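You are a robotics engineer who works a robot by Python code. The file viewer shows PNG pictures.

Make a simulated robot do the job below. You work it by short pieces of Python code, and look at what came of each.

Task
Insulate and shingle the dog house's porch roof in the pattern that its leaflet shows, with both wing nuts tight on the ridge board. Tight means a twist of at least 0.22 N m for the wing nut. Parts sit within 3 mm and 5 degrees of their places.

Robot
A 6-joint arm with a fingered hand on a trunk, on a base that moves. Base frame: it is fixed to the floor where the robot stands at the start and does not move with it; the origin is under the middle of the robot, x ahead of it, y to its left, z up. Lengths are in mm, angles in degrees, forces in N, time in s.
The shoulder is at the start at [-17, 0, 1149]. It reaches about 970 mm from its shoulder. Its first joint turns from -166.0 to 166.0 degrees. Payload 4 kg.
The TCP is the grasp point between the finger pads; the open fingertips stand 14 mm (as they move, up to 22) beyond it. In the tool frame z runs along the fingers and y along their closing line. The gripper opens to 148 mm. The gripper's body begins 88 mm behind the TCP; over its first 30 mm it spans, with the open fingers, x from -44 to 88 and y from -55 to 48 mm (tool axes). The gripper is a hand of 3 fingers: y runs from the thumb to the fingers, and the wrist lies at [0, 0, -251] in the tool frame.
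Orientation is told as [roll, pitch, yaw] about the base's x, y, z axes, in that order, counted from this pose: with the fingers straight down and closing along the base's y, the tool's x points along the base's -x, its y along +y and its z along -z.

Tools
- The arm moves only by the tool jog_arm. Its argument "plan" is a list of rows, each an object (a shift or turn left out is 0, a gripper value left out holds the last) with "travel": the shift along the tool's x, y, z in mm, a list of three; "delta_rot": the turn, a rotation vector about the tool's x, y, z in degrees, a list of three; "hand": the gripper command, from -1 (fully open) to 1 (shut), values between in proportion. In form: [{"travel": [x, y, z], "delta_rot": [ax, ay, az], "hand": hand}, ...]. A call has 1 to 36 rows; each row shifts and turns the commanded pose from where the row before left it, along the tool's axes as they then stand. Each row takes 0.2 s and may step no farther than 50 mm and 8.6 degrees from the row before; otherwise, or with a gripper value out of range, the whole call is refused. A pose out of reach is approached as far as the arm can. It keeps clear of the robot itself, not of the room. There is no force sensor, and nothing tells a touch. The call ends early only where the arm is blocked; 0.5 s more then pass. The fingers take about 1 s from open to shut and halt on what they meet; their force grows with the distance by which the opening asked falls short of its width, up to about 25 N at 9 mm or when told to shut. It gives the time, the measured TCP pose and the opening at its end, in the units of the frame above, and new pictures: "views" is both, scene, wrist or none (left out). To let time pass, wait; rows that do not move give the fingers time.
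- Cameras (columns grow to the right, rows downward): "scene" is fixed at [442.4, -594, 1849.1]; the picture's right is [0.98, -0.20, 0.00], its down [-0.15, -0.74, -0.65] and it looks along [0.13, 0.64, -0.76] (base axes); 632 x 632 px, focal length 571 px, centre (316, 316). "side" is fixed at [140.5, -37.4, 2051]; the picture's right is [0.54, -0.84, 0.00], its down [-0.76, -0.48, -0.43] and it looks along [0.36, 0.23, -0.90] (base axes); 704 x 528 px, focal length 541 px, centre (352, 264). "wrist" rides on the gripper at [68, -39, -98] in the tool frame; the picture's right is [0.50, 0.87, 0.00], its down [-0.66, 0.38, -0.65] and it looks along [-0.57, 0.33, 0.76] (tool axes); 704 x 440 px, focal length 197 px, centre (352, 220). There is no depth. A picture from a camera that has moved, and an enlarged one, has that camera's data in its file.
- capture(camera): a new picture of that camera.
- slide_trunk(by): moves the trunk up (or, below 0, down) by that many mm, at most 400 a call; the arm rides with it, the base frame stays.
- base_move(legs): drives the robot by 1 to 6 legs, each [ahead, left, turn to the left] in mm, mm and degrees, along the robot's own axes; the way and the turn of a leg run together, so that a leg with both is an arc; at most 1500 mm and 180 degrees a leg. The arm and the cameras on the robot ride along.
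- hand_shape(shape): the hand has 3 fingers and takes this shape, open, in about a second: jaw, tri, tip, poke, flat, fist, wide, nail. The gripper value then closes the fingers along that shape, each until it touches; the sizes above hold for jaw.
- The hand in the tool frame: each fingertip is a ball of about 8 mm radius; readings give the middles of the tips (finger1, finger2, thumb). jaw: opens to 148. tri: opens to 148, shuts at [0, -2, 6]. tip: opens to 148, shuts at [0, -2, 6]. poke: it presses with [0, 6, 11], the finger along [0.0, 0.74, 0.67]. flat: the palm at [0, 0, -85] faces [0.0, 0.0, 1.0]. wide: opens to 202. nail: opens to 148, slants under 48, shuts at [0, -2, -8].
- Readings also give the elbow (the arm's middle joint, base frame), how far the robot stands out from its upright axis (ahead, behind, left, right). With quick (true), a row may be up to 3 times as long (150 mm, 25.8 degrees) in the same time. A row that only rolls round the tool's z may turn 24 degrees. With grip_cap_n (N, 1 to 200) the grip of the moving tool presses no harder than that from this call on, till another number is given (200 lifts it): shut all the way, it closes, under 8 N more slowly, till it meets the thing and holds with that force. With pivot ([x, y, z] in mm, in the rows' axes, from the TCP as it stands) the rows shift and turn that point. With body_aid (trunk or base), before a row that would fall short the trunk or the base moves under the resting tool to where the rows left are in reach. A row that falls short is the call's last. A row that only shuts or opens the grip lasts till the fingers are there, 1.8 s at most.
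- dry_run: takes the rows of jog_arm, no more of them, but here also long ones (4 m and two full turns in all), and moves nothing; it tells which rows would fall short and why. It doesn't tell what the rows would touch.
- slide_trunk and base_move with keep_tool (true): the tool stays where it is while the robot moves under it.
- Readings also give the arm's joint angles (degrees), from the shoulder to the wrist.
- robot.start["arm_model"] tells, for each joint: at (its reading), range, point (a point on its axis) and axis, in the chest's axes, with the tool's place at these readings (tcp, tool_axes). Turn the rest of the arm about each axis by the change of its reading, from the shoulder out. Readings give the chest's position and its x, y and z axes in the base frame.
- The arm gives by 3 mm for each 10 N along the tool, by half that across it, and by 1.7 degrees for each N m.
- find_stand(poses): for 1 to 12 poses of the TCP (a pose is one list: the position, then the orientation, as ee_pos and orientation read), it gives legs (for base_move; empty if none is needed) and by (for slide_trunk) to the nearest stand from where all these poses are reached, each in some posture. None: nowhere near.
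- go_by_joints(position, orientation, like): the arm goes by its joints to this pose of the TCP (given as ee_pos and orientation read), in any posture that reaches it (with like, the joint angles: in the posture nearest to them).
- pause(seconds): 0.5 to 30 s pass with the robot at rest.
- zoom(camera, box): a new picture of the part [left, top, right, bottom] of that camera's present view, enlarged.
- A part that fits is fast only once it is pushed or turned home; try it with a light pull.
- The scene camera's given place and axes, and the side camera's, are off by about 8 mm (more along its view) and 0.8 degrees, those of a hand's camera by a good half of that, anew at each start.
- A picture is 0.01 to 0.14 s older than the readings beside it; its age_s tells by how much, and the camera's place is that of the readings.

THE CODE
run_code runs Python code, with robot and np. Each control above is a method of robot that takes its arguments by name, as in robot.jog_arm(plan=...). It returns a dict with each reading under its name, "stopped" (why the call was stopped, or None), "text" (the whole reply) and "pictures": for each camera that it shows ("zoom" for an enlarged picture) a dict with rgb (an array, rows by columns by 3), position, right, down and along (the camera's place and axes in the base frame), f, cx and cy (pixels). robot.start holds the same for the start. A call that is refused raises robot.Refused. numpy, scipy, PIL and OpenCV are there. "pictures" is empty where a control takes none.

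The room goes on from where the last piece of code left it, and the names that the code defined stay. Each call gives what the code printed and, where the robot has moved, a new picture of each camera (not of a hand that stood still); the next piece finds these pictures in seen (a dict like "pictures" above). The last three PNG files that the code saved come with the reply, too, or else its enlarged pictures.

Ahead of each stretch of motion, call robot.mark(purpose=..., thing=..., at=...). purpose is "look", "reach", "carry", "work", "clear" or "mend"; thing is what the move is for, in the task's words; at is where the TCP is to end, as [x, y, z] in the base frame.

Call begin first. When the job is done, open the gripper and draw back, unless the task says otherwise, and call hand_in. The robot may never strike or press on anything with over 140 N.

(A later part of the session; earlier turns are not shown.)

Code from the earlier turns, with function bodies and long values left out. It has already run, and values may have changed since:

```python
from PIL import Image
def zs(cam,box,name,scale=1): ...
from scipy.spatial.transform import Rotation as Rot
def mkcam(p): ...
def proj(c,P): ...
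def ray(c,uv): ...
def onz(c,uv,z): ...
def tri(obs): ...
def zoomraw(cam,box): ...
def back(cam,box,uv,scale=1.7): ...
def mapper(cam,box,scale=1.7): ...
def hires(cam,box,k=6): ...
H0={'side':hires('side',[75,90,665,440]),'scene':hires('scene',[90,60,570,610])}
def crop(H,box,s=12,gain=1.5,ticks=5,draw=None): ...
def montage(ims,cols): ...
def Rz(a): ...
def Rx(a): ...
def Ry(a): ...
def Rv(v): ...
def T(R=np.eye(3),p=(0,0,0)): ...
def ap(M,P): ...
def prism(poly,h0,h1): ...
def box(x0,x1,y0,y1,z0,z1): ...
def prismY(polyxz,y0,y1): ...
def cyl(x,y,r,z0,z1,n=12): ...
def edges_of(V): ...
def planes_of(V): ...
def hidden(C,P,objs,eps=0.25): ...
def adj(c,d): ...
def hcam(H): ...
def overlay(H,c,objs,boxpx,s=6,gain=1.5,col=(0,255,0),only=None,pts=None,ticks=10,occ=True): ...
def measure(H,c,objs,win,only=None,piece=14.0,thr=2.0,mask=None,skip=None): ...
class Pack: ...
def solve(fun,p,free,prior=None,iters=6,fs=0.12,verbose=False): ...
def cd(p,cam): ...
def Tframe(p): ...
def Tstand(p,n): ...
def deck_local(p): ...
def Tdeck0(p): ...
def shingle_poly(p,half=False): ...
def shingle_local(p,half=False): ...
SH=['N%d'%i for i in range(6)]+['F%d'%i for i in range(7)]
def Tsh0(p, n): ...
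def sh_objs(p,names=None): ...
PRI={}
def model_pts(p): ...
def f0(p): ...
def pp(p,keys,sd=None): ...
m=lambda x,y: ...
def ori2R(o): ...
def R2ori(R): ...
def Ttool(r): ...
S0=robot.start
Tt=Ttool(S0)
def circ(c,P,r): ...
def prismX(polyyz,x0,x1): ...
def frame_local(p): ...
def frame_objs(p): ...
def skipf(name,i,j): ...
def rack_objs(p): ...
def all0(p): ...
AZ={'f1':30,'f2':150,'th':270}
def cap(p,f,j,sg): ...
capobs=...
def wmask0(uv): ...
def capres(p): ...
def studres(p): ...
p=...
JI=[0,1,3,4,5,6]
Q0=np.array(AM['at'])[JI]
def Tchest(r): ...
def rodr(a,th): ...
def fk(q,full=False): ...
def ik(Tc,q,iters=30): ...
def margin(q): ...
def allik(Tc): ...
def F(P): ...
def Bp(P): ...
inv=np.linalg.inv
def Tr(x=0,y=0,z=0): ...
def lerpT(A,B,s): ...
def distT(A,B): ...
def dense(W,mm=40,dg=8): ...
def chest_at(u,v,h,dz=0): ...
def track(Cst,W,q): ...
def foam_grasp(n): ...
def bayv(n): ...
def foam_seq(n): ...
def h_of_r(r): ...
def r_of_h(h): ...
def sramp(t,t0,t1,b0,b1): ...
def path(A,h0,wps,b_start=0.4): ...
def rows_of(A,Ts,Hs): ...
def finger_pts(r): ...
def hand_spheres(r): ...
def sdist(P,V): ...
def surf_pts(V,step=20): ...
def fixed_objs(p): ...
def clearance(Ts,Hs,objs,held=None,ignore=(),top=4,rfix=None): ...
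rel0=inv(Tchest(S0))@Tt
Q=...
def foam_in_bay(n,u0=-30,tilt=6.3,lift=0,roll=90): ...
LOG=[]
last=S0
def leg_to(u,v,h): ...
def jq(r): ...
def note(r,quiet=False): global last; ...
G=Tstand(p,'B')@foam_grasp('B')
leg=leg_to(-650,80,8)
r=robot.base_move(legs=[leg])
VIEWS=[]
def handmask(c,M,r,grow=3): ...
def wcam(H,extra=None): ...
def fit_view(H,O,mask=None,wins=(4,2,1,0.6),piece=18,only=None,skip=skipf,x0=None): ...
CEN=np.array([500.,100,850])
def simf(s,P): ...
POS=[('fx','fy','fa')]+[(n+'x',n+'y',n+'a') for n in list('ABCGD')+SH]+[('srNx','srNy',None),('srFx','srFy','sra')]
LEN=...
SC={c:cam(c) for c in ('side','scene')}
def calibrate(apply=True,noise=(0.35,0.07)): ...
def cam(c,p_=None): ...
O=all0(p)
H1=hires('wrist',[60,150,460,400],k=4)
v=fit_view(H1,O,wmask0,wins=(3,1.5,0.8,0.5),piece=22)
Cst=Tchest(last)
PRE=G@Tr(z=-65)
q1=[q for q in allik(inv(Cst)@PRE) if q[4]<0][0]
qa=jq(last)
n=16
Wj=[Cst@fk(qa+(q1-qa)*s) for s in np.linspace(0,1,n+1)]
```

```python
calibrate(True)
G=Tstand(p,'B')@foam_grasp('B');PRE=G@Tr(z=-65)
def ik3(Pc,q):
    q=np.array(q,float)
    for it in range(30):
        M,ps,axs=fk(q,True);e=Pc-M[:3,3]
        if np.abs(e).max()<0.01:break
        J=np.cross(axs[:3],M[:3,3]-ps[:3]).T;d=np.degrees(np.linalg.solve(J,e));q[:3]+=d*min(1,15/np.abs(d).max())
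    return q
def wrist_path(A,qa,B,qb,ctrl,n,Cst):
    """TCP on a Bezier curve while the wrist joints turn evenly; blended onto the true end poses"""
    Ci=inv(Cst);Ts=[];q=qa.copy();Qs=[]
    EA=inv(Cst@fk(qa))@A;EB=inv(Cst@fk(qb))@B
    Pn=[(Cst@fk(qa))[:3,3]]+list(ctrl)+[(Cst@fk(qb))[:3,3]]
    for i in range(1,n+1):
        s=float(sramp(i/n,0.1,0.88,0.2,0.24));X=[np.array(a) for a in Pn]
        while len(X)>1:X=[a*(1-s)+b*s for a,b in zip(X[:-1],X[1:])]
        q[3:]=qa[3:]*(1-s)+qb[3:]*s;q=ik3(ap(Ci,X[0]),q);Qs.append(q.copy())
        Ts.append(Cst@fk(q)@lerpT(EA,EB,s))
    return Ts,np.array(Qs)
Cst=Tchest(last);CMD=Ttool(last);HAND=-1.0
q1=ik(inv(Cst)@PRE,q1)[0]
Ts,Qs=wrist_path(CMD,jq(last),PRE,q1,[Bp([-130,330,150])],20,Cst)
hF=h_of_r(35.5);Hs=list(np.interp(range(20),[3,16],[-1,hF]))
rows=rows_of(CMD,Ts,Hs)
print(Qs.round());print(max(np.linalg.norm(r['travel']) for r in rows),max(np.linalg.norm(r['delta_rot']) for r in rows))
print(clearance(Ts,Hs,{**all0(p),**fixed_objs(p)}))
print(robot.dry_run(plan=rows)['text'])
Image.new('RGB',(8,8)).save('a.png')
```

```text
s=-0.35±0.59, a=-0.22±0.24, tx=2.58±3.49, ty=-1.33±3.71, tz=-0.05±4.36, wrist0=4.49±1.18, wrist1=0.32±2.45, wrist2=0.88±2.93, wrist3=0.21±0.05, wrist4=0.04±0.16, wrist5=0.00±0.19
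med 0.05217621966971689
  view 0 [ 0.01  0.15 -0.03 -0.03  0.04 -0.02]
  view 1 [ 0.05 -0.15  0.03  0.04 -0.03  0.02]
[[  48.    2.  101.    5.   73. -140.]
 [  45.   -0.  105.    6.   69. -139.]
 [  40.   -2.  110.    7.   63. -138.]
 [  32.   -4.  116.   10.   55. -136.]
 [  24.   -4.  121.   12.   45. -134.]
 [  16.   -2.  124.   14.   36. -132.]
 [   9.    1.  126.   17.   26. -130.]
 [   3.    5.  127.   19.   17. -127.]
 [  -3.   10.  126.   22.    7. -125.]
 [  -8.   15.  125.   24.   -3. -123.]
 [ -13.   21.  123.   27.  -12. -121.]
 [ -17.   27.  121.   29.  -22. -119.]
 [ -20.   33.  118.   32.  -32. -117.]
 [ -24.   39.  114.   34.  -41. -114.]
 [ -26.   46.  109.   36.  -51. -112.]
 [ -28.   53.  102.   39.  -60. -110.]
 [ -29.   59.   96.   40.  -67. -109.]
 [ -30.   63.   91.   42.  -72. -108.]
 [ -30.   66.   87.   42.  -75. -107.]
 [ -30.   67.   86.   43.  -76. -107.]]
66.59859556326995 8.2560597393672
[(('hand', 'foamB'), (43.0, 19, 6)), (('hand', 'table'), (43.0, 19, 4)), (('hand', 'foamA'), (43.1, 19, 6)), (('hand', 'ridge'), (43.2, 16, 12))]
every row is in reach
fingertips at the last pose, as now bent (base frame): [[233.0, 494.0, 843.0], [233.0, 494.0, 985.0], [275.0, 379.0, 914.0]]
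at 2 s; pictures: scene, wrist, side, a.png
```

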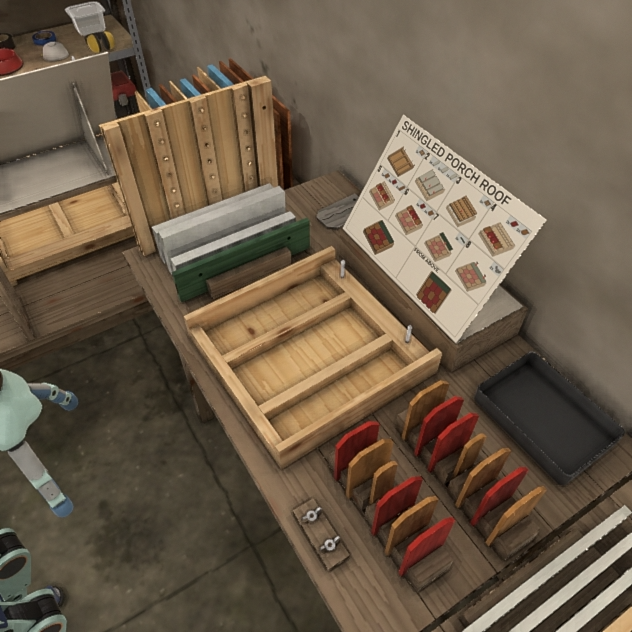

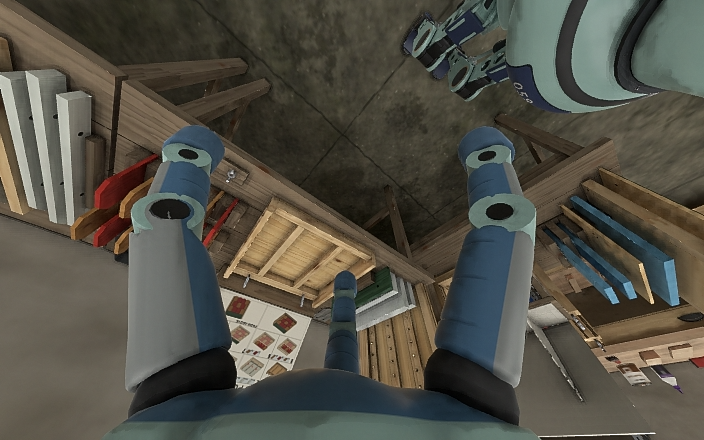

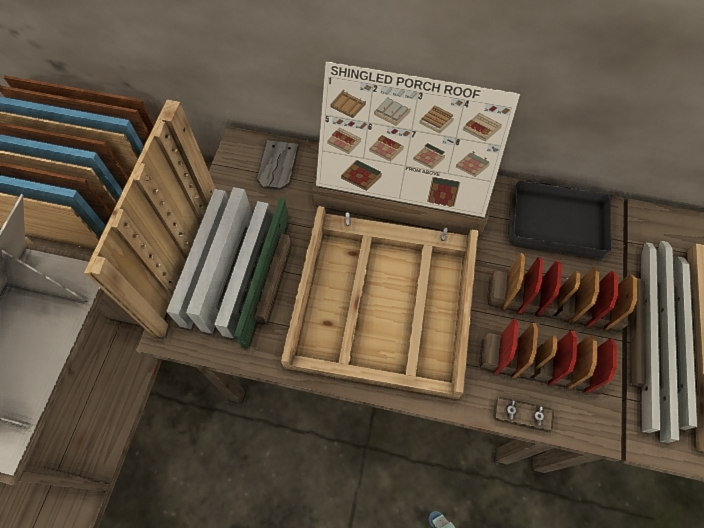

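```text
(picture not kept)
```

```python
def jog(Ts,Hs,quiet=False,**kw):
    global CMD,HAND
    for a in range(0,len(Ts),36):
        rows=rows_of(CMD,Ts[a:a+36],Hs[a:a+36])
        r=robot.jog_arm(plan=rows,**kw);note(r,quiet or a+36<len(Ts))
        CMD=Ts[a:a+36][-1];HAND=Hs[a:a+36][-1]
        M=Ttool(r);D=inv(CMD)@M
        if r['stopped'] or distT(CMD,M)[0]>8:
            print('!!',r['text']);return False
    if not quiet: print('   err(tool)',D[:3,3],np.degrees(Rot.from_matrix(D[:3,:3]).as_rotvec()))
    return True
Ts,Qs=wrist_path(CMD,jq(last),PRE,q1,[Bp([-130,330,150])],28,Cst)
Hs=list(np.interp(range(28),[6,22],[-1,hF]))
jog(Ts,Hs);print(last['text'])
```

```text
t 8.1 stopped None | pos [239.5, 452.3, 915.8] [-43.1, -89.8, 63.1] F [ -8.86 407.02  89.94] | w 54.7 tips [[30.0, 18.1, 5.5], [-29.6, 18.4, 6.0], [0.7, -35.4, 5.4]] | q [ -30.3   67.5   85.9   42.8  -75.8 -106.8]
   err(tool) [ 1.06 -1.05 -0.8 ] [-0.15  0.15 -0.14]
time_s: 8.1
ee_pos: [239.5, 452.3, 915.8]
orientation: [-43.1, -89.8, 63.1]
width: 54.7
shape: jaw
fingertips: [[30.0, 18.1, 5.5], [-29.6, 18.4, 6.0], [0.7, -35.4, 5.4]]
joint angles: [-30.3, 67.5, 0.0, 85.9, 42.8, -75.8, -106.8]
elbow: [-62.8, 219.1, 1226.3]
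joints allow a turn about the tool's z of: [280.0, -60.0]
trunk travel left (down, up): [-296.0, 21.0]
robot x, y, heading: [-227.9, -97.5, 31.0]
stands out: [704.0, 260.0, 336.0, 260.0]
chest position: [-266.9, -117.2, 1152.1]
chest axes: [[0.8536, 0.5102, -0.105], [-0.513, 0.8584, 0.0], [0.0901, 0.0539, 0.9945]]
at 8 s; pictures: scene, wrist, side
```

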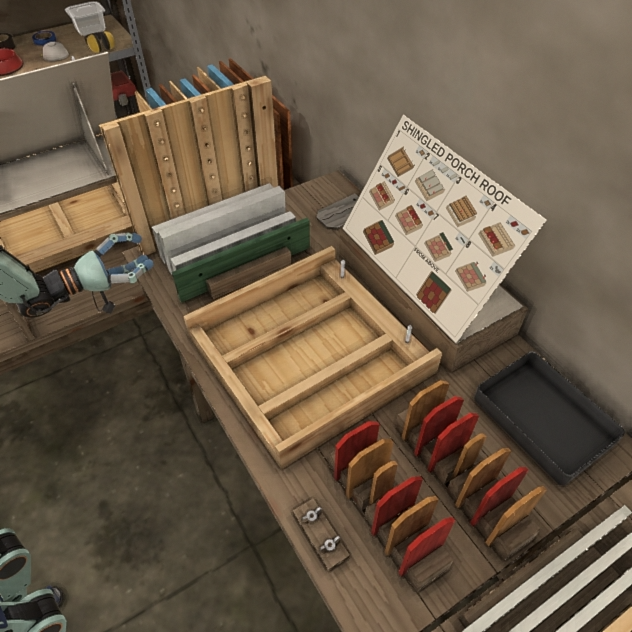

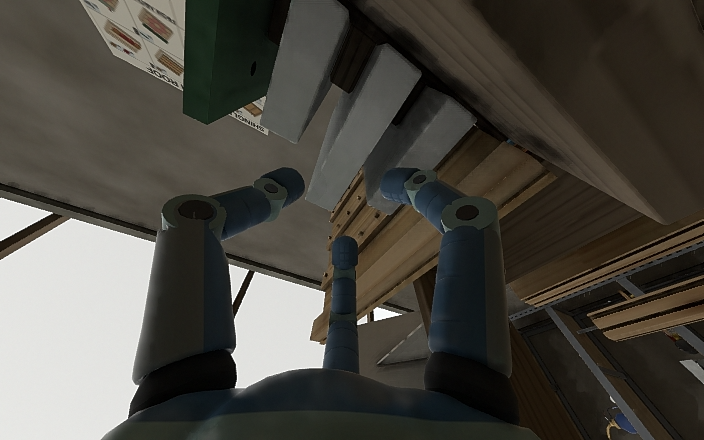

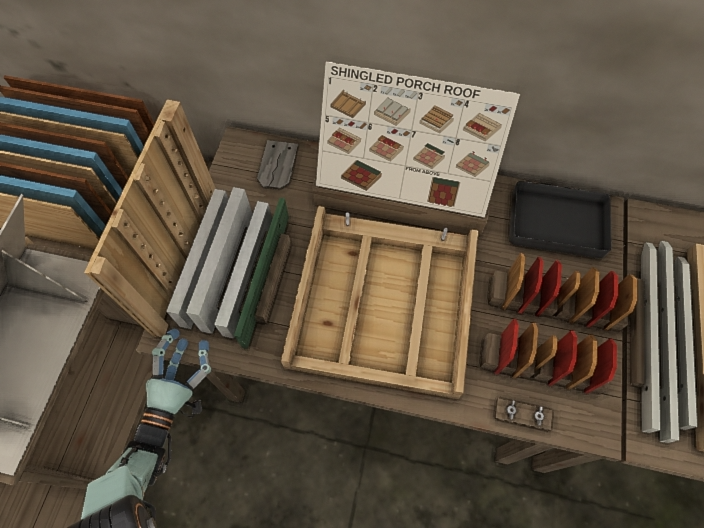

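```python
M2=Ttool(last)
H2=hires('wrist',[150,0,600,380],k=4)
Hs2={'side':hires('side',[115,310,232,480]),'scene':hires('scene',[20,215,175,320])}
O=all0(p)
v=fit_view(H2,O,handmask(wcam(H2),M2,35.5,8),wins=(6,3,1.5,0.8),piece=14);print(np.array(v['x']),v['med'],len(v['P']))
tips=ap(M2,last['fingertips'])
overlay(H2,wcam(H2,v['x']),O,[150,0,600,380],s=3,gain=3,pts=tips).save('a.png')
montage([crop(Hs2['side'],[135,315,225,440],s=8,draw=circ(cam('side'),tips,8)),crop(Hs2['scene'],[50,220,170,320],s=8,draw=circ(cam('scene'),tips,8))],2).save('b.png')
```

```text
[-0.13 -3.13  1.07  0.42  0.11 -0.1 ] 0.07513277539882025 190
at 8 s; pictures: a.png, b.png
```

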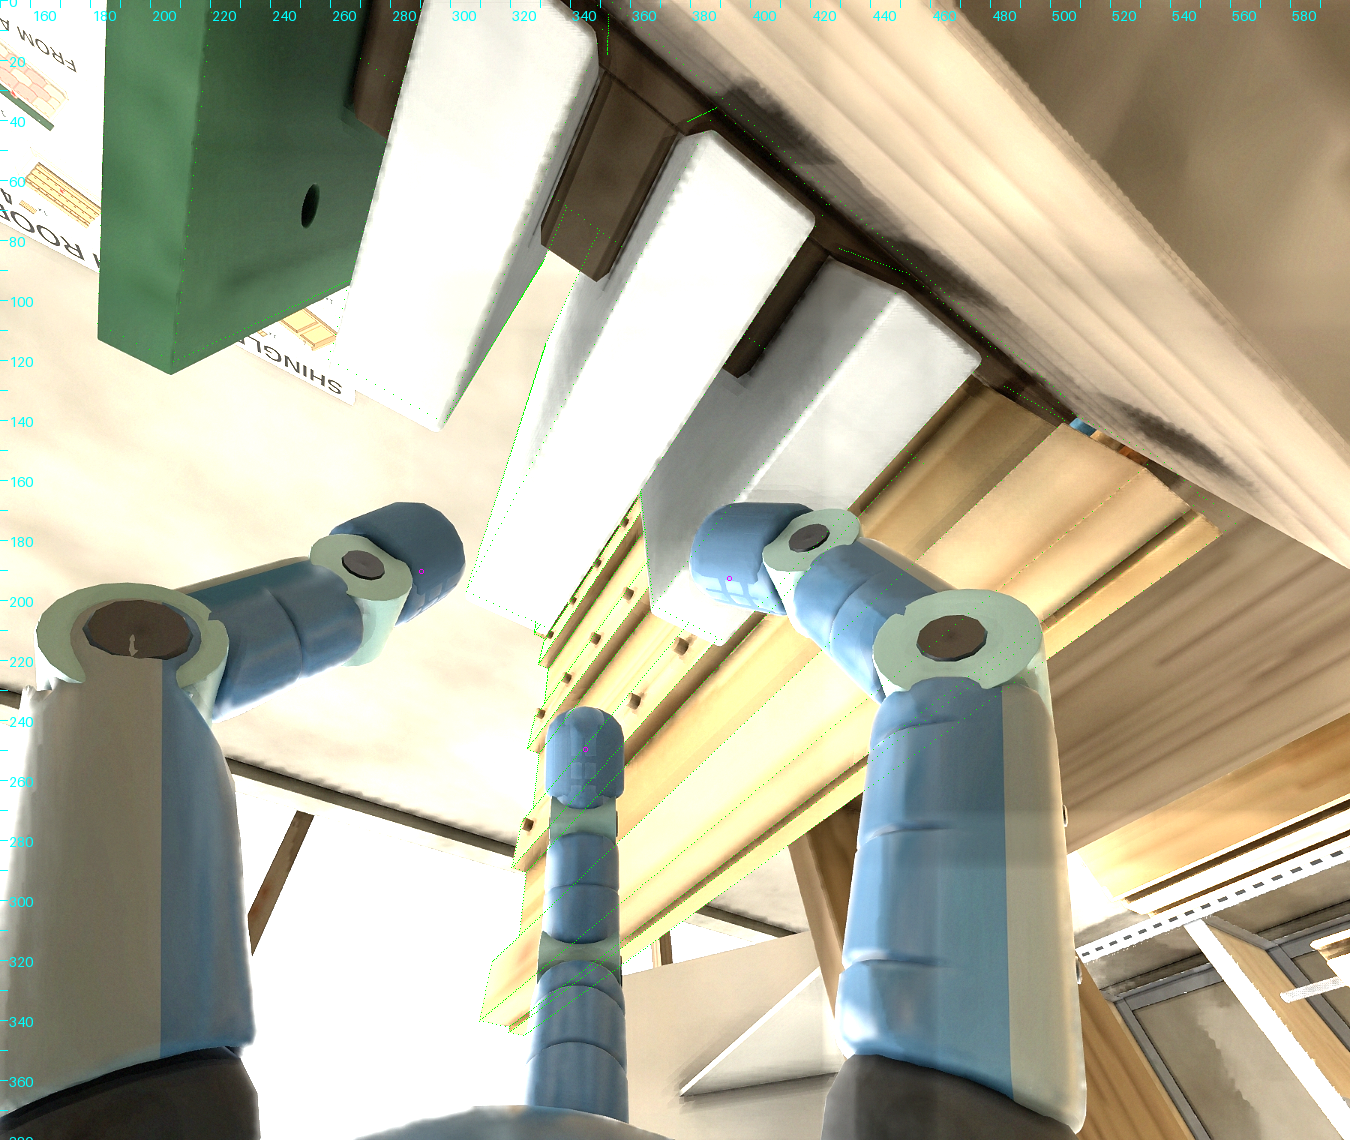

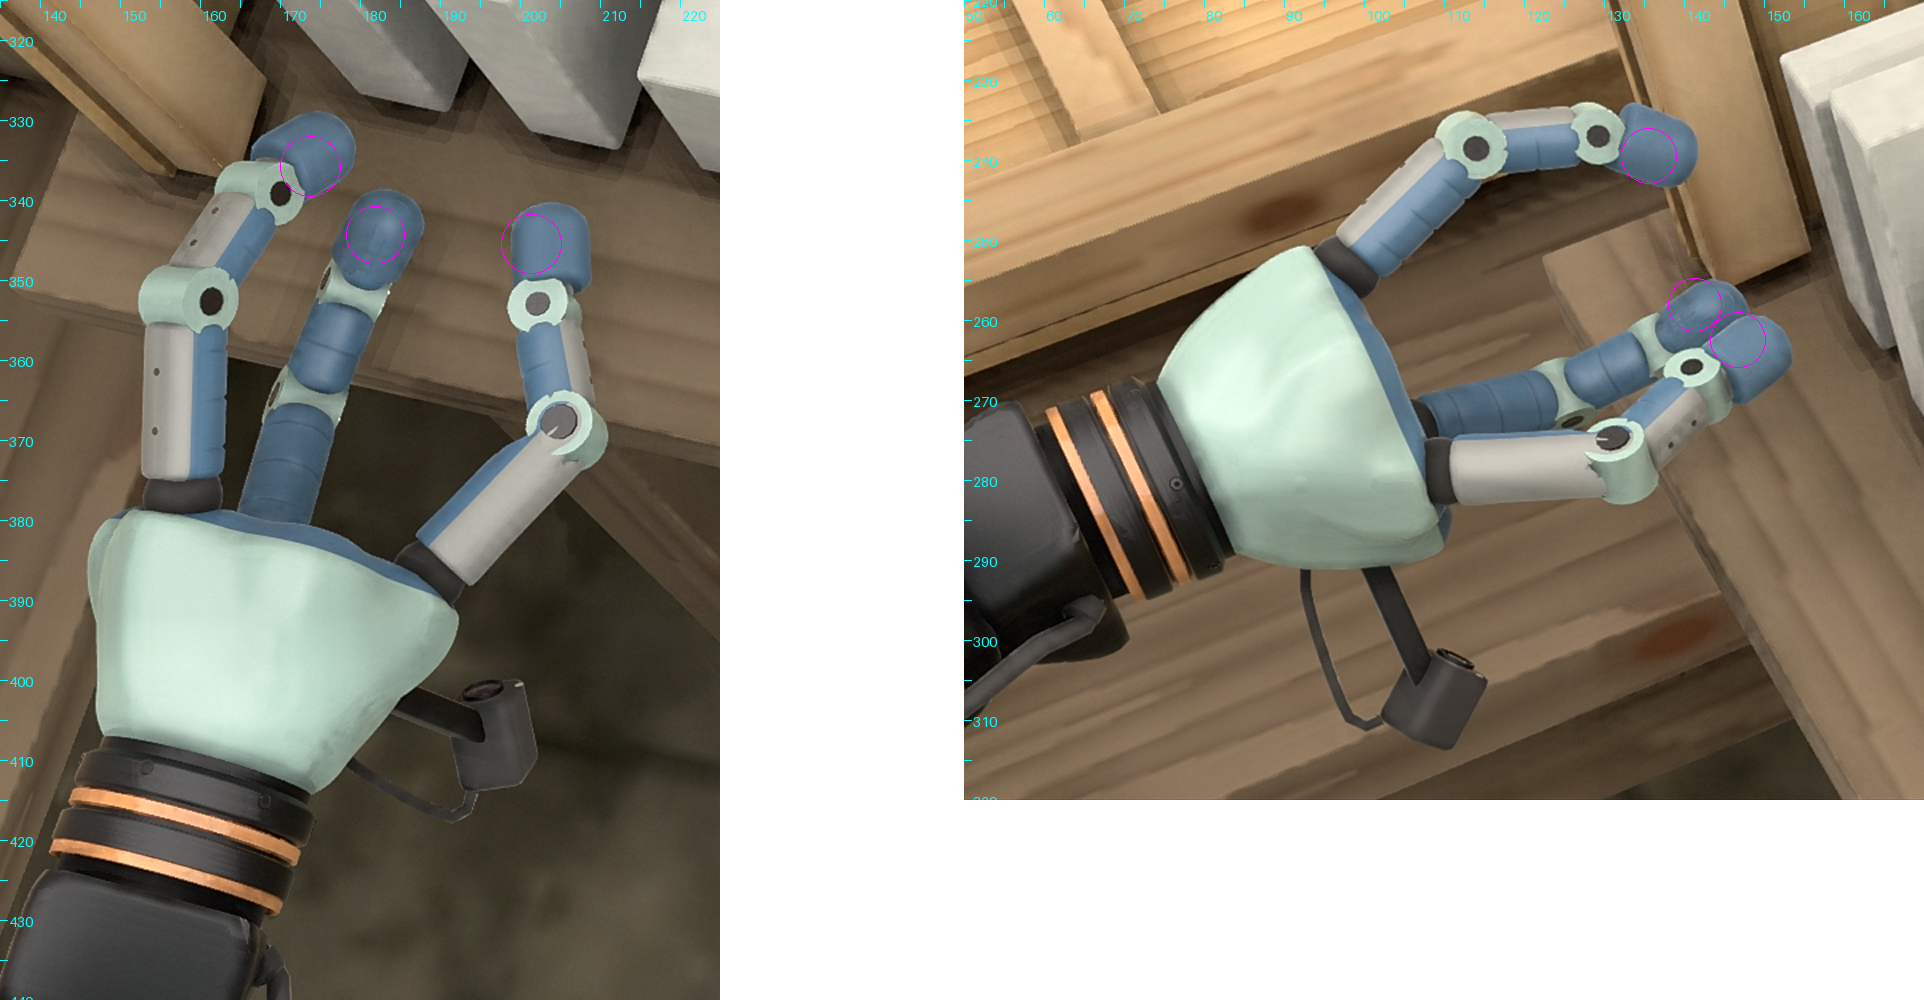

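```python
VIEWS.append(v);calibrate(True)
Mi=inv(M2);cw=wcam(H2)
for nm,ob in {'f2 dip':[('side',(170.0,339.2)),('scene',(129.3,236.9))],'f2 pip':[('side',(161.3,352.5)),('scene',(114.1,238.5))],'th dip':[('side',(202.2,352.9)),('scene',(141.0,265.8))],'th pip':[('side',(204.8,367.7)),('scene',(131.1,274.7))]}.items():
    P,e=tri([(cam(c),uv) for c,uv in ob]);q=ap(Mi,P);a=np.radians(AZ[nm[:2]]);print(nm,q,'r,t',np.array([q[0]*np.cos(a)+q[1]*np.sin(a),-q[0]*np.sin(a)+q[1]*np.cos(a)]),round(e,1))
def onplane(c,uv,n,d0,M):
    C=ap(inv(M),c['C']);d=M[:3,:3].T@ray(c,uv);return C+d*(d0-n@C)/(n@d)
for nm,uv,w in [('th dip',(271.1,188.3),8.6),('th pip',(196.5,209.7),9),('f1 dip',(419.7,179.3),-8.6),('f1 pip',(467.3,212.6),-9)]:
    a=np.radians(AZ[nm[:2]]);n=np.array([-np.sin(a),np.cos(a),0]);q=onplane(cw,uv,n,w,M2);print('wrist',nm,q,'r',q[0]*np.cos(a)+q[1]*np.sin(a))
for q in [(198.8,350.5),(198.8,344),(200.5,341.2),(204,340.2),(207.5,341.8),(208.7,345),(208.9,350.5)]:
    print('thumb outline (side)',onplane(cam('side'),q,np.array([1.,0,0]),0,M2))
for q in [(304.8,183),(302,174),(295,169),(285,167.5),(302,192),(295,201)]:
    print('thumb outline (wrist)',onplane(cw,q,np.array([1.,0,0]),0,M2))
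pp(p,'zt fx fy fa L W FL Ft FwA FwB FwC sL sw dL dW sv su'.split())
```

```text
s=-0.01±0.07, a=0.16±0.06, tx=-2.69±0.47, ty=0.40±1.15, tz=0.41±0.53, wrist0=5.07±0.96, wrist1=-0.43±0.68, wrist2=-0.31±0.52, wrist3=0.28±0.05, wrist4=0.16±0.06, wrist5=-0.08±0.05
med 0.05830414639480638
  view 0 [-0.12  0.17 -0.08 -0.09  0.02 -0.05]
  view 1 [ 0.23 -0.07  0.1  -0.03 -0.02 -0.02]
  view 2 [-0.04 -0.11 -0.01  0.12  0.    0.07]
f2 dip [-44.04  18.68  -9.62] r,t [47.48  5.84] 0.1
f2 pip [-51.59  22.77 -42.21] r,t [56.06  6.08] 0.0
th dip [ -4.78 -43.31 -14.3 ] r,t [43.31 -4.78] 0.1
th pip [ -5.63 -59.71 -43.81] r,t [59.71 -5.63] 0.1
wrist th dip [  8.6  -42.87 -14.71] r 42.868612393001996
wrist th pip [  9.   -60.   -43.67] r 60.0012528255146
wrist f1 dip [ 48.37  18.   -12.35] r 50.88871986685759
wrist f1 pip [ 56.01  21.94 -44.31] r 59.47370062559716
thumb outline (side) [  0.   -32.76  -9.89]
thumb outline (side) [  0.   -27.87   3.86]
thumb outline (side) [  0.   -29.36  10.63]
thumb outline (side) [  0.   -36.02  14.41]
thumb outline (side) [  0.   -44.63  12.64]
thumb outline (side) [  0.   -49.54   6.38]
thumb outline (side) [  0.   -53.99  -5.17]
thumb outline (wrist) [  0.   -28.01  16.45]
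thumb outline (wrist) [  0.   -31.78  25.35]
thumb outline (wrist) [  0.   -37.25  27.28]
thumb outline (wrist) [  0.   -43.23  23.29]
thumb outline (wrist) [  0.   -27.75   5.68]
thumb outline (wrist) [  0.   -29.71  -5.4 ]
zt=826.27, fx=399.49, fy=79.20, fa=22.46, L=400.19, W=182.01, FL=327.08, Ft=29.04, FwA=102.35, FwB=127.00, FwC=82.04, sL=149.91, sw=43.59, dL=400.03, dW=181.02, sv=120.22, su=377.70
at 8 s; pictures: none, as the robot has not moved
```

```python
CAPS=[dict(M=Tt,w=hcam(H0['wrist']),view=0,obs=capobs),
 dict(M=M2,w=hcam(H2),view=2,obs=[('side','f2','dip',1,(170.0,339.2)),('scene','f2','dip',1,(129.3,236.9)),('side','f2','pip',1,(161.3,352.5)),('scene','f2','pip',1,(114.1,238.5)),
 ('side','th','dip',-1,(202.2,352.9)),('scene','th','dip',-1,(141.0,265.8)),('side','th','pip',-1,(204.8,367.7)),('scene','th','pip',-1,(131.1,274.7)),
 ('wrist','th','dip',1,(271.1,188.3)),('wrist','th','pip',1,(196.5,209.7)),('wrist','f1','dip',-1,(419.7,179.3)),('wrist','f1','pip',-1,(467.3,212.6))])]
def cal2(noise=(0.35,0.07)):
    s=dict(s=0.,a=0.,tx=0.,ty=0.,tz=0.,**{'wrist%d'%i:p['wrist%d'%i] for i in range(6)});pri={k:PRI[k] for k in s if k in PRI}
    pri.update(s=(0,0.2),a=(0,0.5),tx=(0,6),ty=(0,6),tz=(0,8))
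    s.update(dipw=8.5,pipw=9.0)
    for n in range(len(CAPS)):
        for g in 'ft':
            for j,r0,z0 in (('dip',78 if n==0 else 45,-13),('pip',65,-44)): s['%d%s%sr'%(n,g,j)]=float(r0);s['%d%s%sz'%(n,g,j)]=float(z0)
    for n in range(len(VIEWS)):
        for i in range(6): s['v%d_%d'%(n,i)]=0.;pri['v%d_%d'%(n,i)]=(0,noise[0] if i<3 else noise[1])
    def f(s):
        e=[((proj(adj(adj(v['c0'],cd(s,'wrist')),cd(s,'v%d_'%n)),simf(s,v['P']))-v['q'])*v['n']).sum(1)*v['w'] for n,v in enumerate(VIEWS)]
        o=[]
        for n,C in enumerate(CAPS):
            cw=adj(C['w'],cd(s,'wrist'));cw2=adj(cw,cd(s,'v%d_'%C['view']))
            for c,fn,j,sg,uv in C['obs']:
                k='%d%s%s'%(n,fn[0],j);P=ap(C['M'],cap({j+'r':s[k+'r'],j+'z':s[k+'z'],j+'w':s[j+'w']},fn,j,sg))
                if c=='wrist':o.append((proj(cw,P)-uv)/0.6)
                else:
                    P=cw2['C']+((P-cw['C'])@cw['R'].T)@cw2['R']
                    cc=dict(SC[c]);cc['C']=simf(s,cc['C']);cc['R']=cc['R']@Rz(s['a']).T;o.append((proj(cc,P)-uv)/0.2)
        return np.concatenate(e),np.concatenate(o)
    s,sd,med=solve(f,s,list(s),pri,iters=6,fs=0.1)
    pp(s,[k for k in s if k[0]!='v'],sd);print('med',med,f(s)[1].round(1))
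    for n in range(len(VIEWS)):print('  view',n,np.array(cd(s,'v%d_'%n)))
    return s
s=cal2()
print(ap(inv(M2),hcam(H2)['C']),ap(inv(Tt),hcam(H0['wrist'])['C']),hcam(H2)['R']@M2[:3,:3])
```

```text
s=-0.14±0.06, a=0.07±0.04, tx=-1.07±0.35, ty=-0.87±0.32, tz=2.57±0.42, wrist0=4.04±0.22, wrist1=0.29±0.29, wrist2=-1.76±0.36, wrist3=0.21±0.04, wrist4=0.20±0.05, wrist5=-0.12±0.04, dipw=8.21±0.16, pipw=8.96±0.22, 0fdipr=78.01±0.19, 0fdipz=-13.75±0.61, 0fpipr=66.44±0.18, 0fpipz=-45.93±0.56, 0tdipr=78.73±0.21, 0tdipz=-14.37±0.54, 0tpipr=66.75±0.26, 0tpipz=-45.46±0.55, 1fdipr=50.04±0.27, 1fdipz=-11.92±0.52, 1fpipr=58.90±0.23, 1fpipz=-44.81±0.50, 1tdipr=44.02±0.28, 1tdipz=-16.26±0.51, 1tpipr=60.82±0.23, 1tpipz=-45.63±0.50
med 0.05805748802629157 [ 0.3  0.   0.4 -0.5  0.2  0.1 -0.  -0.   0.3  0.2 -0.5 -0.2  0.   0.5 -0.3  0.4 -0.4  0.2 -0.5 -0.3 -1.  -0.8 -0.7  0.7 -1.6 -1.3 -0.3 -0.6 -0.5 -0.7  0.7
 -0.4  0.1 -0.1 -0.7 -0.1 -0.   0.6 -1.2 -0.1 -1.2 -0.7]
  view 0 [ 0.03  0.42 -0.09 -0.02  0.06 -0.06]
  view 1 [ 0.43 -0.27 -0.15  0.02  0.01 -0.03]
  view 2 [-0.03 -0.43 -0.02  0.07 -0.06  0.16]
[ 69.64 -38.33 -98.44] [ 68.93 -38.8  -94.62] [[ 0.5   0.87  0.  ]
 [-0.65  0.38 -0.65]
 [-0.57  0.33  0.76]]
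at 8 s; pictures: none, as the robot has not moved
```

```python
np.set_printoptions(precision=3)
for H,r in ((H0['wrist'],S0),(H1,LOG[0]),(H2,LOG[1])):
    c=hcam(H);M=Ttool(r);print(ap(inv(M),c['C']),(c['R']@M[:3,:3]).ravel())
for i in range(3):
    r=robot.capture(camera='wrist');print({k:v for k,v in r['pictures']['wrist'].items() if k!='rgb'},r.keys())
print(Tchest(last)@fk(jq(last)),M2)
np.set_printoptions(precision=2)
Image.new('RGB',(8,8)).save('a.png')
```

```text
[ 68.935 -38.8   -94.62 ] [ 0.501  0.865 -0.001 -0.656  0.379 -0.653 -0.564  0.328  0.758]
[ 68.475 -39.165 -95.688] [ 0.501  0.865 -0.    -0.656  0.38  -0.652 -0.564  0.327  0.758]
[ 69.643 -38.328 -98.436] [ 0.501  0.865  0.002 -0.655  0.381 -0.652 -0.565  0.326  0.758]
{'position': array([160. , 382.4, 846.5]), 'right': array([-0.294,  0.812, -0.503]), 'down': array([-0.743,  0.137,  0.656]), 'along': array([0.602, 0.567, 0.563]), 'f': 197.4, 'cx': 352.0, 'cy': 220.0, 'age_s': 0.044} dict_keys(['stopped', 'text', 'taken', 'pictures'])
{'position': array([160. , 382.4, 846.5]), 'right': array([-0.294,  0.812, -0.503]), 'down': array([-0.743,  0.137,  0.656]), 'along': array([0.602, 0.567, 0.563]), 'f': 197.4, 'cx': 352.0, 'cy': 220.0, 'age_s': 0.044} dict_keys(['stopped', 'text', 'taken', 'pictures'])
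{'position': array([160. , 382.4, 846.5]), 'right': array([-0.294,  0.812, -0.503]), 'down': array([-0.743,  0.137,  0.656]), 'along': array([0.602, 0.567, 0.563]), 'f': 197.4, 'cx': 352.0, 'cy': 220.0, 'age_s': 0.044} dict_keys(['stopped', 'text', 'taken', 'pictures'])
[[ -0.003  -0.338   0.941 240.573]
 [ -0.004   0.941   0.338 452.81 ]
 [ -1.     -0.003  -0.004 915.336]
 [  0.      0.      0.      1.   ]] [[ -0.002  -0.342   0.94  239.5  ]
 [ -0.003   0.94    0.342 452.3  ]
 [ -1.     -0.002  -0.003 915.8  ]
 [  0.      0.      0.      1.   ]]
at 8 s; pictures: a.png
```

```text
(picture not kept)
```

```python
RN=mkcam(dict(position=[0,0,0],right=[0.5,0.866,0],down=[-0.6555*1.0,0.3785,-0.6533],along=[-0.5658,0.3266,0.7571],f=1,cx=0,cy=0))['R']
TN=T(RN.T,(68.0,-39.2,-98.0))
def Thand(c): return T(c['R'].T,c['C'])@inv(TN)
for C in CAPS: C['M']=Thand(C['w'])
s=cal2(noise=(0.45,0.07))
```

```text
s=-0.03±0.07, a=-0.02±0.04, tx=-1.05±0.41, ty=-0.72±0.37, tz=1.11±0.48, wrist0=5.21±0.22, wrist1=-0.80±0.34, wrist2=-1.63±0.40, wrist3=0.21±0.04, wrist4=0.15±0.05, wrist5=-0.10±0.04, dipw=8.05±0.16, pipw=8.80±0.21, 0fdipr=78.16±0.19, 0fdipz=-16.05±0.66, 0fpipr=66.59±0.19, 0fpipz=-48.35±0.61, 0tdipr=78.82±0.22, 0tdipz=-16.74±0.60, 0tpipr=66.92±0.27, 0tpipz=-47.76±0.60, 1fdipr=49.68±0.27, 1fdipz=-10.69±0.58, 1fpipr=58.45±0.23, 1fpipz=-43.62±0.56, 1tdipr=44.18±0.28, 1tdipz=-15.07±0.57, 1tpipr=61.03±0.24, 1tpipz=-44.42±0.55
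med 0.054538551165051526 [ 0.  -0.3 -0.1 -0.6  0.3  0.9 -0.  -0.  -0.  -0.4 -0.6 -0.9 -0.2  0.4 -0.2  0.3 -0.1  0.6 -0.4 -0.1 -0.8 -0.1 -0.5  1.  -1.3 -0.5 -0.3 -0.3 -0.6 -0.5  0.6
 -0.2 -0.1  0.  -0.4 -0.5  0.1  0.4 -0.8 -0.6 -0.9 -1.1]
  view 0 [-0.46  0.28 -0.02 -0.02  0.04 -0.02]
  view 1 [ 0.53 -0.05  0.26  0.01 -0.01  0.01]
  view 2 [-0.07  0.01 -0.03  0.09 -0.07  0.12]
at 8 s; pictures: none, as the robot has not moved
```

```python
def apply_sim(s):
    for x,y,a in POS:
        q=simf(s,[p[x],p[y],p['zt']]);p[x],p[y]=q[:2]
        if a:p[a]+=s['a']
    p['zt']=q[2]
    for k in LEN:p[k]*=1+s['s']/100
    for c in SC.values(): c['C']=simf(s,c['C']);c['R']=c['R']@Rz(s['a']).T
    for v in VIEWS:v['P']=simf(s,v['P'])
    for i in range(6):p['wrist%d'%i]=s['wrist%d'%i]
apply_sim(s)
LOAD=10.0
def sag(M):
    R=M[:3,:3];return R@(np.array([0.15,0.15,0.3])*(R.T@np.array([0,0,-LOAD])))
def unsag(M): return T(M[:3,:3],M[:3,3]-sag(M))
def hand_now():
    c=mkcam(robot.capture(camera='wrist')['pictures']['wrist']);return Thand(c)
def give():
    """deflection of the hand against the reading, less its own sag (tool axes)"""
    A=Ttool(last);A=T(A[:3,:3],A[:3,3]+sag(A));D=inv(A)@hand_now();return D[:3,3],np.degrees(Rot.from_matrix(D[:3,:3]).as_rotvec())
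def anchor(M=None):
    global CMD
    if M is None:
        A=Ttool(last);M=lerpT(T(A[:3,:3],A[:3,3]+sag(A)),hand_now(),0.5)
    D=inv(CMD)@M;print('   anchor shift',D[:3,3],np.degrees(Rot.from_matrix(D[:3,:3]).as_rotvec()));CMD=M
def jog(Ts,Hs,quiet=False,**kw):
    global CMD,HAND
    for a in range(0,len(Ts),36):
        rows=rows_of(unsag(CMD),[unsag(M) for M in Ts[a:a+36]],Hs[a:a+36])
        r=robot.jog_arm(plan=rows,**kw);note(r,quiet or a+36<len(Ts))
        CMD=Ts[a:a+36][-1];HAND=Hs[a:a+36][-1]
        M=Ttool(r);D=inv(unsag(CMD))@M
        if r['stopped'] or np.linalg.norm(D[:3,3])>8:
            print('!!',r['text']);return False
    if not quiet: print('   err(tool)',D[:3,3],np.degrees(Rot.from_matrix(D[:3,:3]).as_rotvec()))
    return True
def go(wps,b_start=0.4,**kw):
    Ts,Hs=path(CMD,HAND,wps,b_start);return jog(Ts,Hs,**kw)
def grip(h,cap=None):
    global HAND
    kw={} if cap is None else dict(grip_cap_n=cap)
    r=robot.jog_arm(plan=[{'hand':h}],**kw);HAND=h;note(r)
def finger_pts(r):
    rd=np.interp(r,[8,35.4,82],[26,47,78.5]);rp=np.interp(r,[8,35.4,82],[50,60,66.8])
    return [(r+1,4.5,10),(rd,np.interp(r,[8,35.4,82],[-9,-13,-16]),10.5),(rp,np.interp(r,[8,35.4,82],[-38,-44,-48]),12),(44,-88,12)]
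def foam_grasp(n):
    h={'A':p['FwA']/2,'B':94,'C':p['FwC']/2}[n]
    if n in 'AB': return T(np.array([[0,0,1],[0,1,0],[-1,0,0.]]),(4,7.8,h))
    return T(np.array([[0,0,1],[0,-1,0],[1,0,0.]]),(4,-7.5,h))
anchor()
G=Tstand(p,'B')@foam_grasp('B')
print(inv(Tstand(p,'B'))@CMD)
print(clearance([G],[hF],{**all0(p),**fixed_objs(p)}))
go([dict(T=G@Tr(z=-28),v=90,b=0.3),dict(T=G,v=40,b=0.3)])
print(give())
```

```text
anchor shift [ 2.66 -0.69 -0.97] [-0.08  0.14 -0.18]
[[ -0.     0.     1.   -54.38]
 [ -0.     1.    -0.     6.32]
 [ -1.    -0.    -0.    86.81]
 [  0.     0.     0.     1.  ]]
[(('hand', 'foamA'), (-1.4, 0, 2)), (('hand', 'foamB'), (1.5, 0, 0)), (('hand', 'foamC'), (1.5, 0, 14)), (('hand', 'table'), (14.4, 0, 25))]
t 10.0 stopped None | pos [292.7, 474.6, 921.4] [126.7, -89.8, -106.8] F [ 53.37 406.46  94.01] | w 54.7 tips [[30.0, 18.1, 5.5], [-29.6, 18.4, 6.0], [0.7, -35.4, 5.4]] | q [ -26.8   70.5   74.6   41.   -68.8 -110.9]
   err(tool) [ 1.49  0.93 -0.59] [ 0.08 -0.12  0.16]
(array([-1.03, -1.33,  0.66]), array([-0.  , -0.13, -0.03]))
at 10 s; pictures: scene, wrist, side
```

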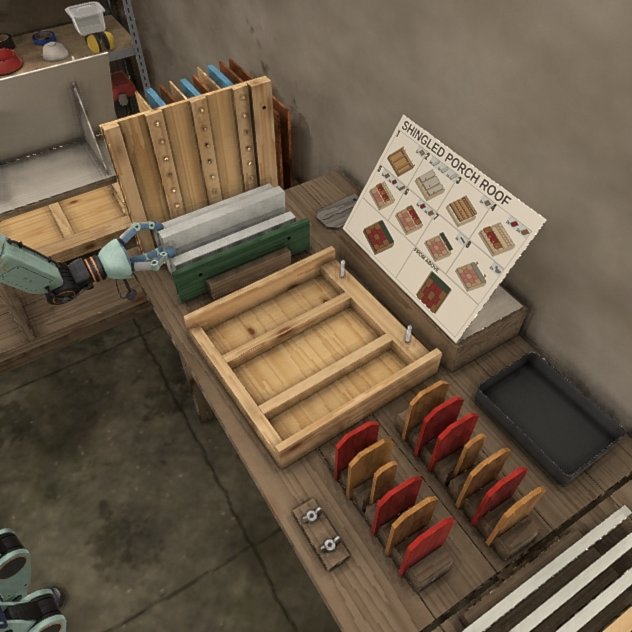

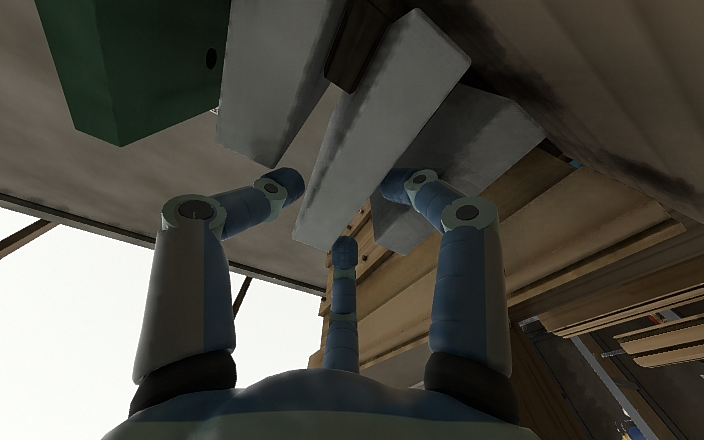

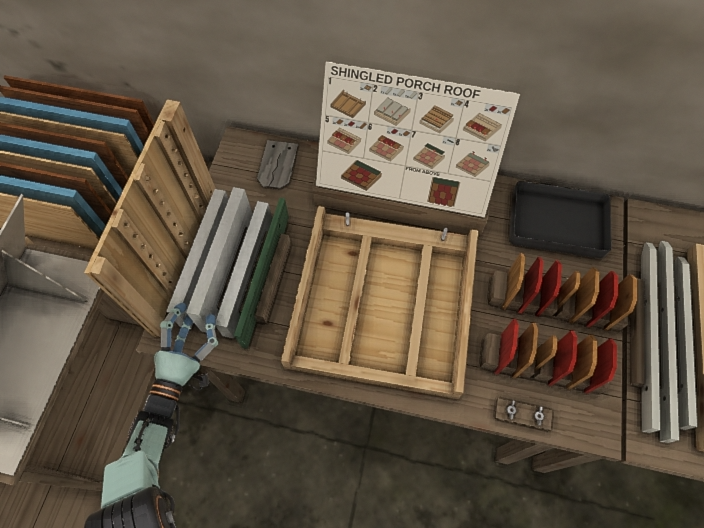

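```python
O=all0(p)
Ha=hires('side',[135,280,252,368]);Hb=hires('scene',[115,195,220,300]);Hw=hires('wrist',[200,20,552,260],k=4)
v=fit_view(Hw,O,handmask(wcam(Hw),Ttool(last),35.5,6),wins=(5,2.5,1.2,0.8),piece=12);print(np.array(v['x']),v['med'],len(v['P']),np.array(v['sd']))
montage([overlay(Ha,cam('side'),O,[150,285,240,365],s=8),overlay(Hb,cam('scene'),O,[120,205,200,285],s=8),overlay(Hw,wcam(Hw,v['x']),O,[240,110,480,300],s=3.2,gain=2.5)],3).save('a.png')
def hand_from(H,x): 
    c=adj(hcam(H),x);return Thand(c)
print(inv(Tstand(p,'B'))@hand_from(Hw,v['x']))
```

```text
[ 2.1  -0.05 -1.05 -0.19 -0.27  0.12] 0.06912162580681668 100 [0.12 0.14 0.09 0.06 0.04 0.04]
[[ 0.01  0.    1.    3.04]
 [ 0.01  1.   -0.    8.51]
 [-1.    0.01  0.01 92.43]
 [ 0.    0.    0.    1.  ]]
at 10 s; pictures: none, as the robot has not moved
```

```python
def save(im,name,maxw=1500):
    if im.width>maxw: im=im.resize((maxw,int(im.height*maxw/im.width)),Image.LANCZOS)
    im.save(name)
save(Image.open('a.png'),'b.png',1900)
```

```text
at 10 s; pictures: b.png
```

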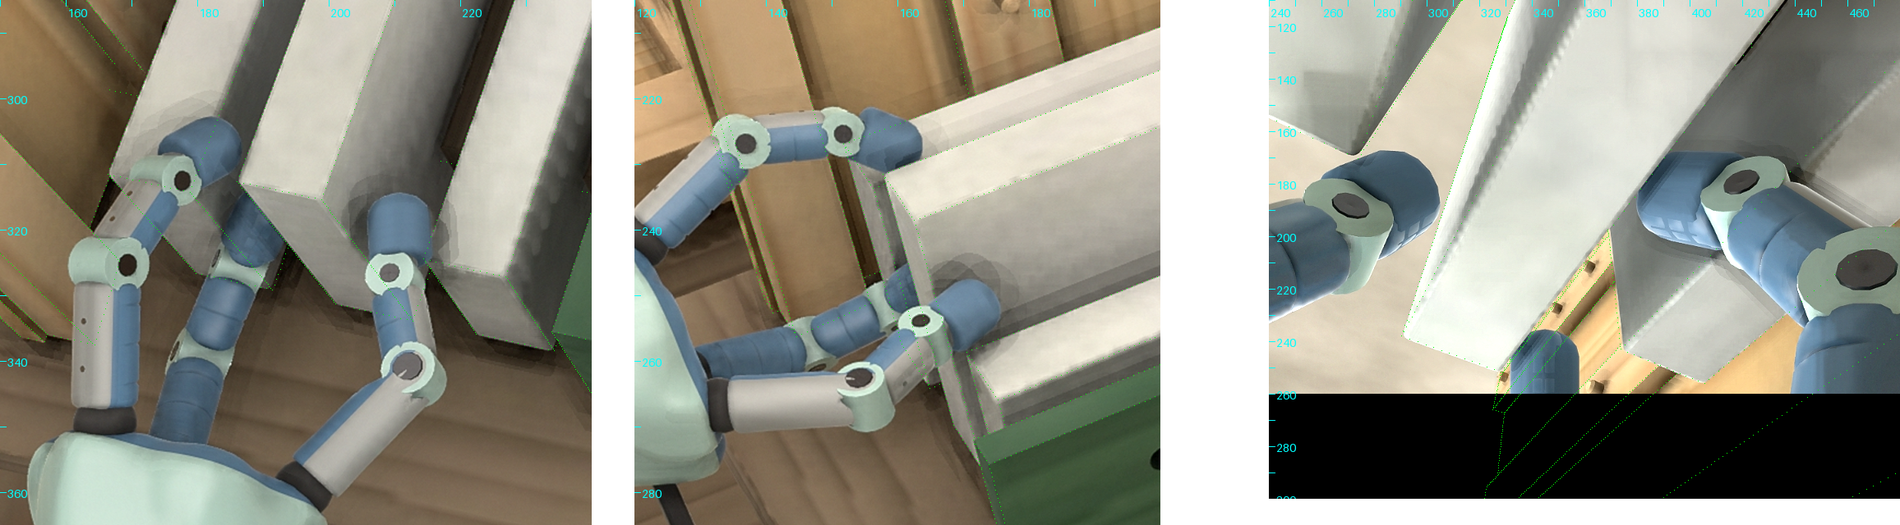

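```python
anchor(hand_from(Hw,v['x']))
VIEWS.append(v)
grip(1.0,15)
print(give())
```

```text
anchor shift [ 1.57  0.71 -0.96] [ 0.1  -0.48  0.4 ]
t 11.1 stopped None | pos [292.9, 474.6, 921.5] [126.5, -89.8, -106.8] F [ 53.55 406.38  94.11] | w 36.4 tips [[23.1, 12.7, 6.2], [-19.0, 12.1, 6.4], [0.2, -30.7, 6.9]] | q [ -26.8   70.5   74.6   41.   -68.7 -110.9]
(array([-1.02, -1.26,  0.56]), array([-0.22, -0.13, -0.03]))
at 11 s; pictures: scene, wrist, side
```

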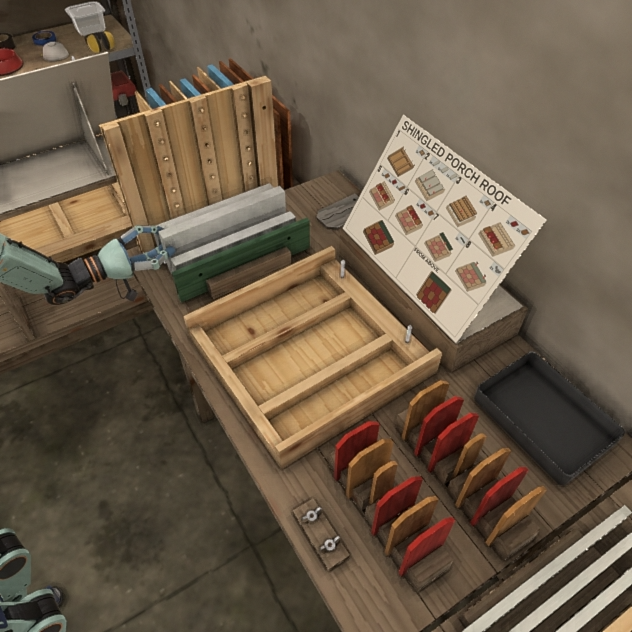

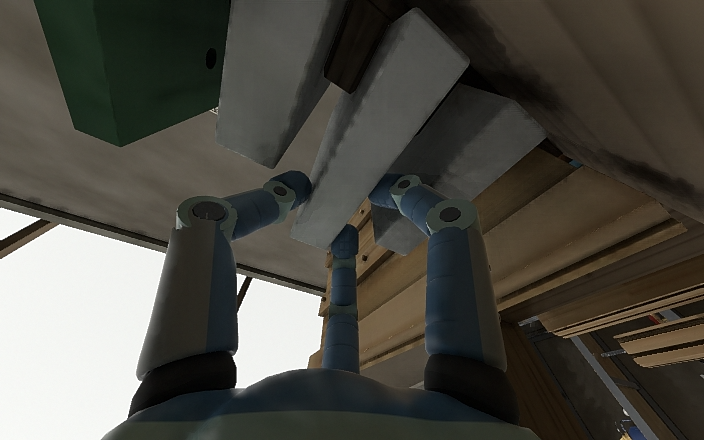

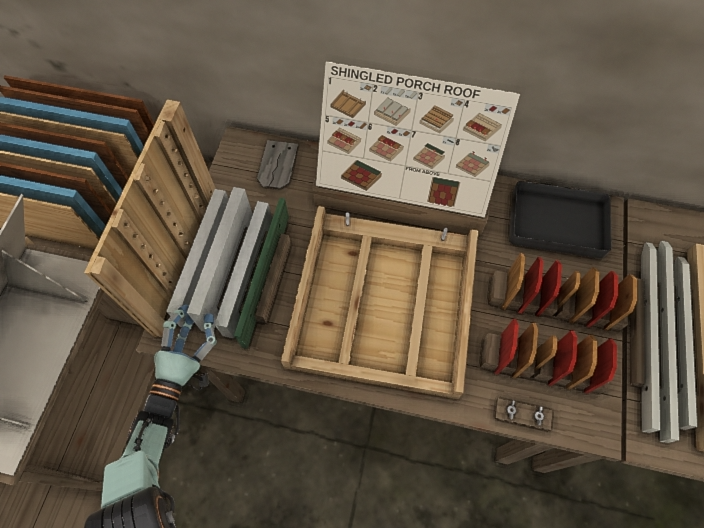

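```python
GB=inv(CMD)@Tstand(p,'B')   # board in the tool
robot.mark(purpose='carry',thing='wide insulation board',at=(foam_in_bay('B')@inv(GB))[:3,3].round().tolist())
go([dict(T=Tr(z=40)@CMD,v=90,b=0.3),dict(T=Tr(z=118)@CMD,v=160,b=0.4)])
print(give())
def fit_obj(obsH,localobjs,M0,others,wins=(4,2,1,0.6),piece=14,pri=(8,4),free=range(6),masks=None,verbose=True,extra=None):
    """pose of one rigid part from pictures; obsH: list of (H,camera)"""
    x={'x%d'%i:0.0 for i in range(6)};fr=['x%d'%i for i in free];pr={'x%d'%i:(0,pri[0] if i<3 else pri[1]) for i in range(6)}
    pose=lambda x:M0@T(Rv(cd(x,'x')[3:]),cd(x,'x')[:3])
    ob=lambda x:{k:ap(pose(x),V) for k,V in localobjs.items()}
    for win in wins:
        O={**{'_'+k:V for k,V in others.items()},**ob(x)}
        Ks=[Pack(measure(H,c,O,win*(2 if H['cam']=='wrist' else 1),piece=piece,mask=masks[i] if masks else None)) for i,(H,c) in enumerate(obsH)]
        def f(x):
            o=ob(x);return np.concatenate([K.res(c,o)*(0.5 if H['cam']=='wrist' else 1) for K,(H,c) in zip(Ks,obsH)]),(extra(pose(x)) if extra else np.zeros(0))
        x,sd,med=solve(f,x,fr,pr,iters=3,fs=0.06)
    if verbose: print('   fit',np.array(cd(x,'x')),'sd',np.array(list(sd.values())),'med %.3f'%med,[sum(len(d[0]) for d in K.d.values()) for K in Ks])
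    return pose(x)
def bbox(c,P,m=8):
    uv=proj(c,P);return [uv[:,0].min()-m,uv[:,1].min()-m,uv[:,0].max()+m,uv[:,1].max()+m]
def foam_local(n): return {'foam'+n:box(0,p['FL'],-p['Ft']/2,p['Ft']/2,0,p['Fw'+n])}
def look_obj(loc,M0,others,k=4,cams=('side','scene'),m=10,show=True,**kw):
    P=np.vstack([ap(M0,V) for V in loc.values()]);obs=[(hires(c,bbox(cam(c),P,m),k=k),cam(c)) for c in cams]
    r=r_of_h(HAND) if HAND<0.99 else (last['width']+16)/2
    M=fit_obj(obs,loc,M0,others,masks=[handmask(c,CMD,r,3) for H,c in obs],**kw)
    if show:
        O={**others,**{k:ap(M,V) for k,V in loc.items()}};ims=[]
        for H,c in obs:
            b=[H['x0'],H['y0'],H['x0']+H['img'].shape[1]/H['k'],H['y0']+H['img'].shape[0]/H['k']];ims.append(overlay(H,c,O,b,s=min(8,620/max(b[2]-b[0],b[3]-b[1])),only=list(loc),gain=1.3))
        save(montage(ims,len(ims)),'a.png')
    return M
WORLD=all0(p);WORLD.pop('foamB')
MB=look_obj(foam_local('B'),CMD@GB,WORLD,k=3)
```

```text
t 12.9 stopped None | pos [295.8, 476.7, 1039.4] [91.1, -89.9, -71.4] F [ 57.03 407.22 212.01] | w 33.2 tips [[12.1, 8.1, 3.3], [-11.2, 8.4, 3.1], [0.5, -31.3, 6.2]] | q [ -27.2   55.4   83.5   43.2  -64.2 -115.6]
   err(tool) [-0.03  1.14  3.98] [ 0.19  0.48 -0.3 ]
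(array([-1.48, -0.99, -1.93]), array([-0.13, -0.03,  0.07]))
   fit [-1.44 -3.87  0.57 -0.35  2.61  2.71] sd [0.15 0.17 0.23 0.04 0.07 0.05] med 0.060 [81, 88]
at 13 s; pictures: scene, wrist, side, a.png
```

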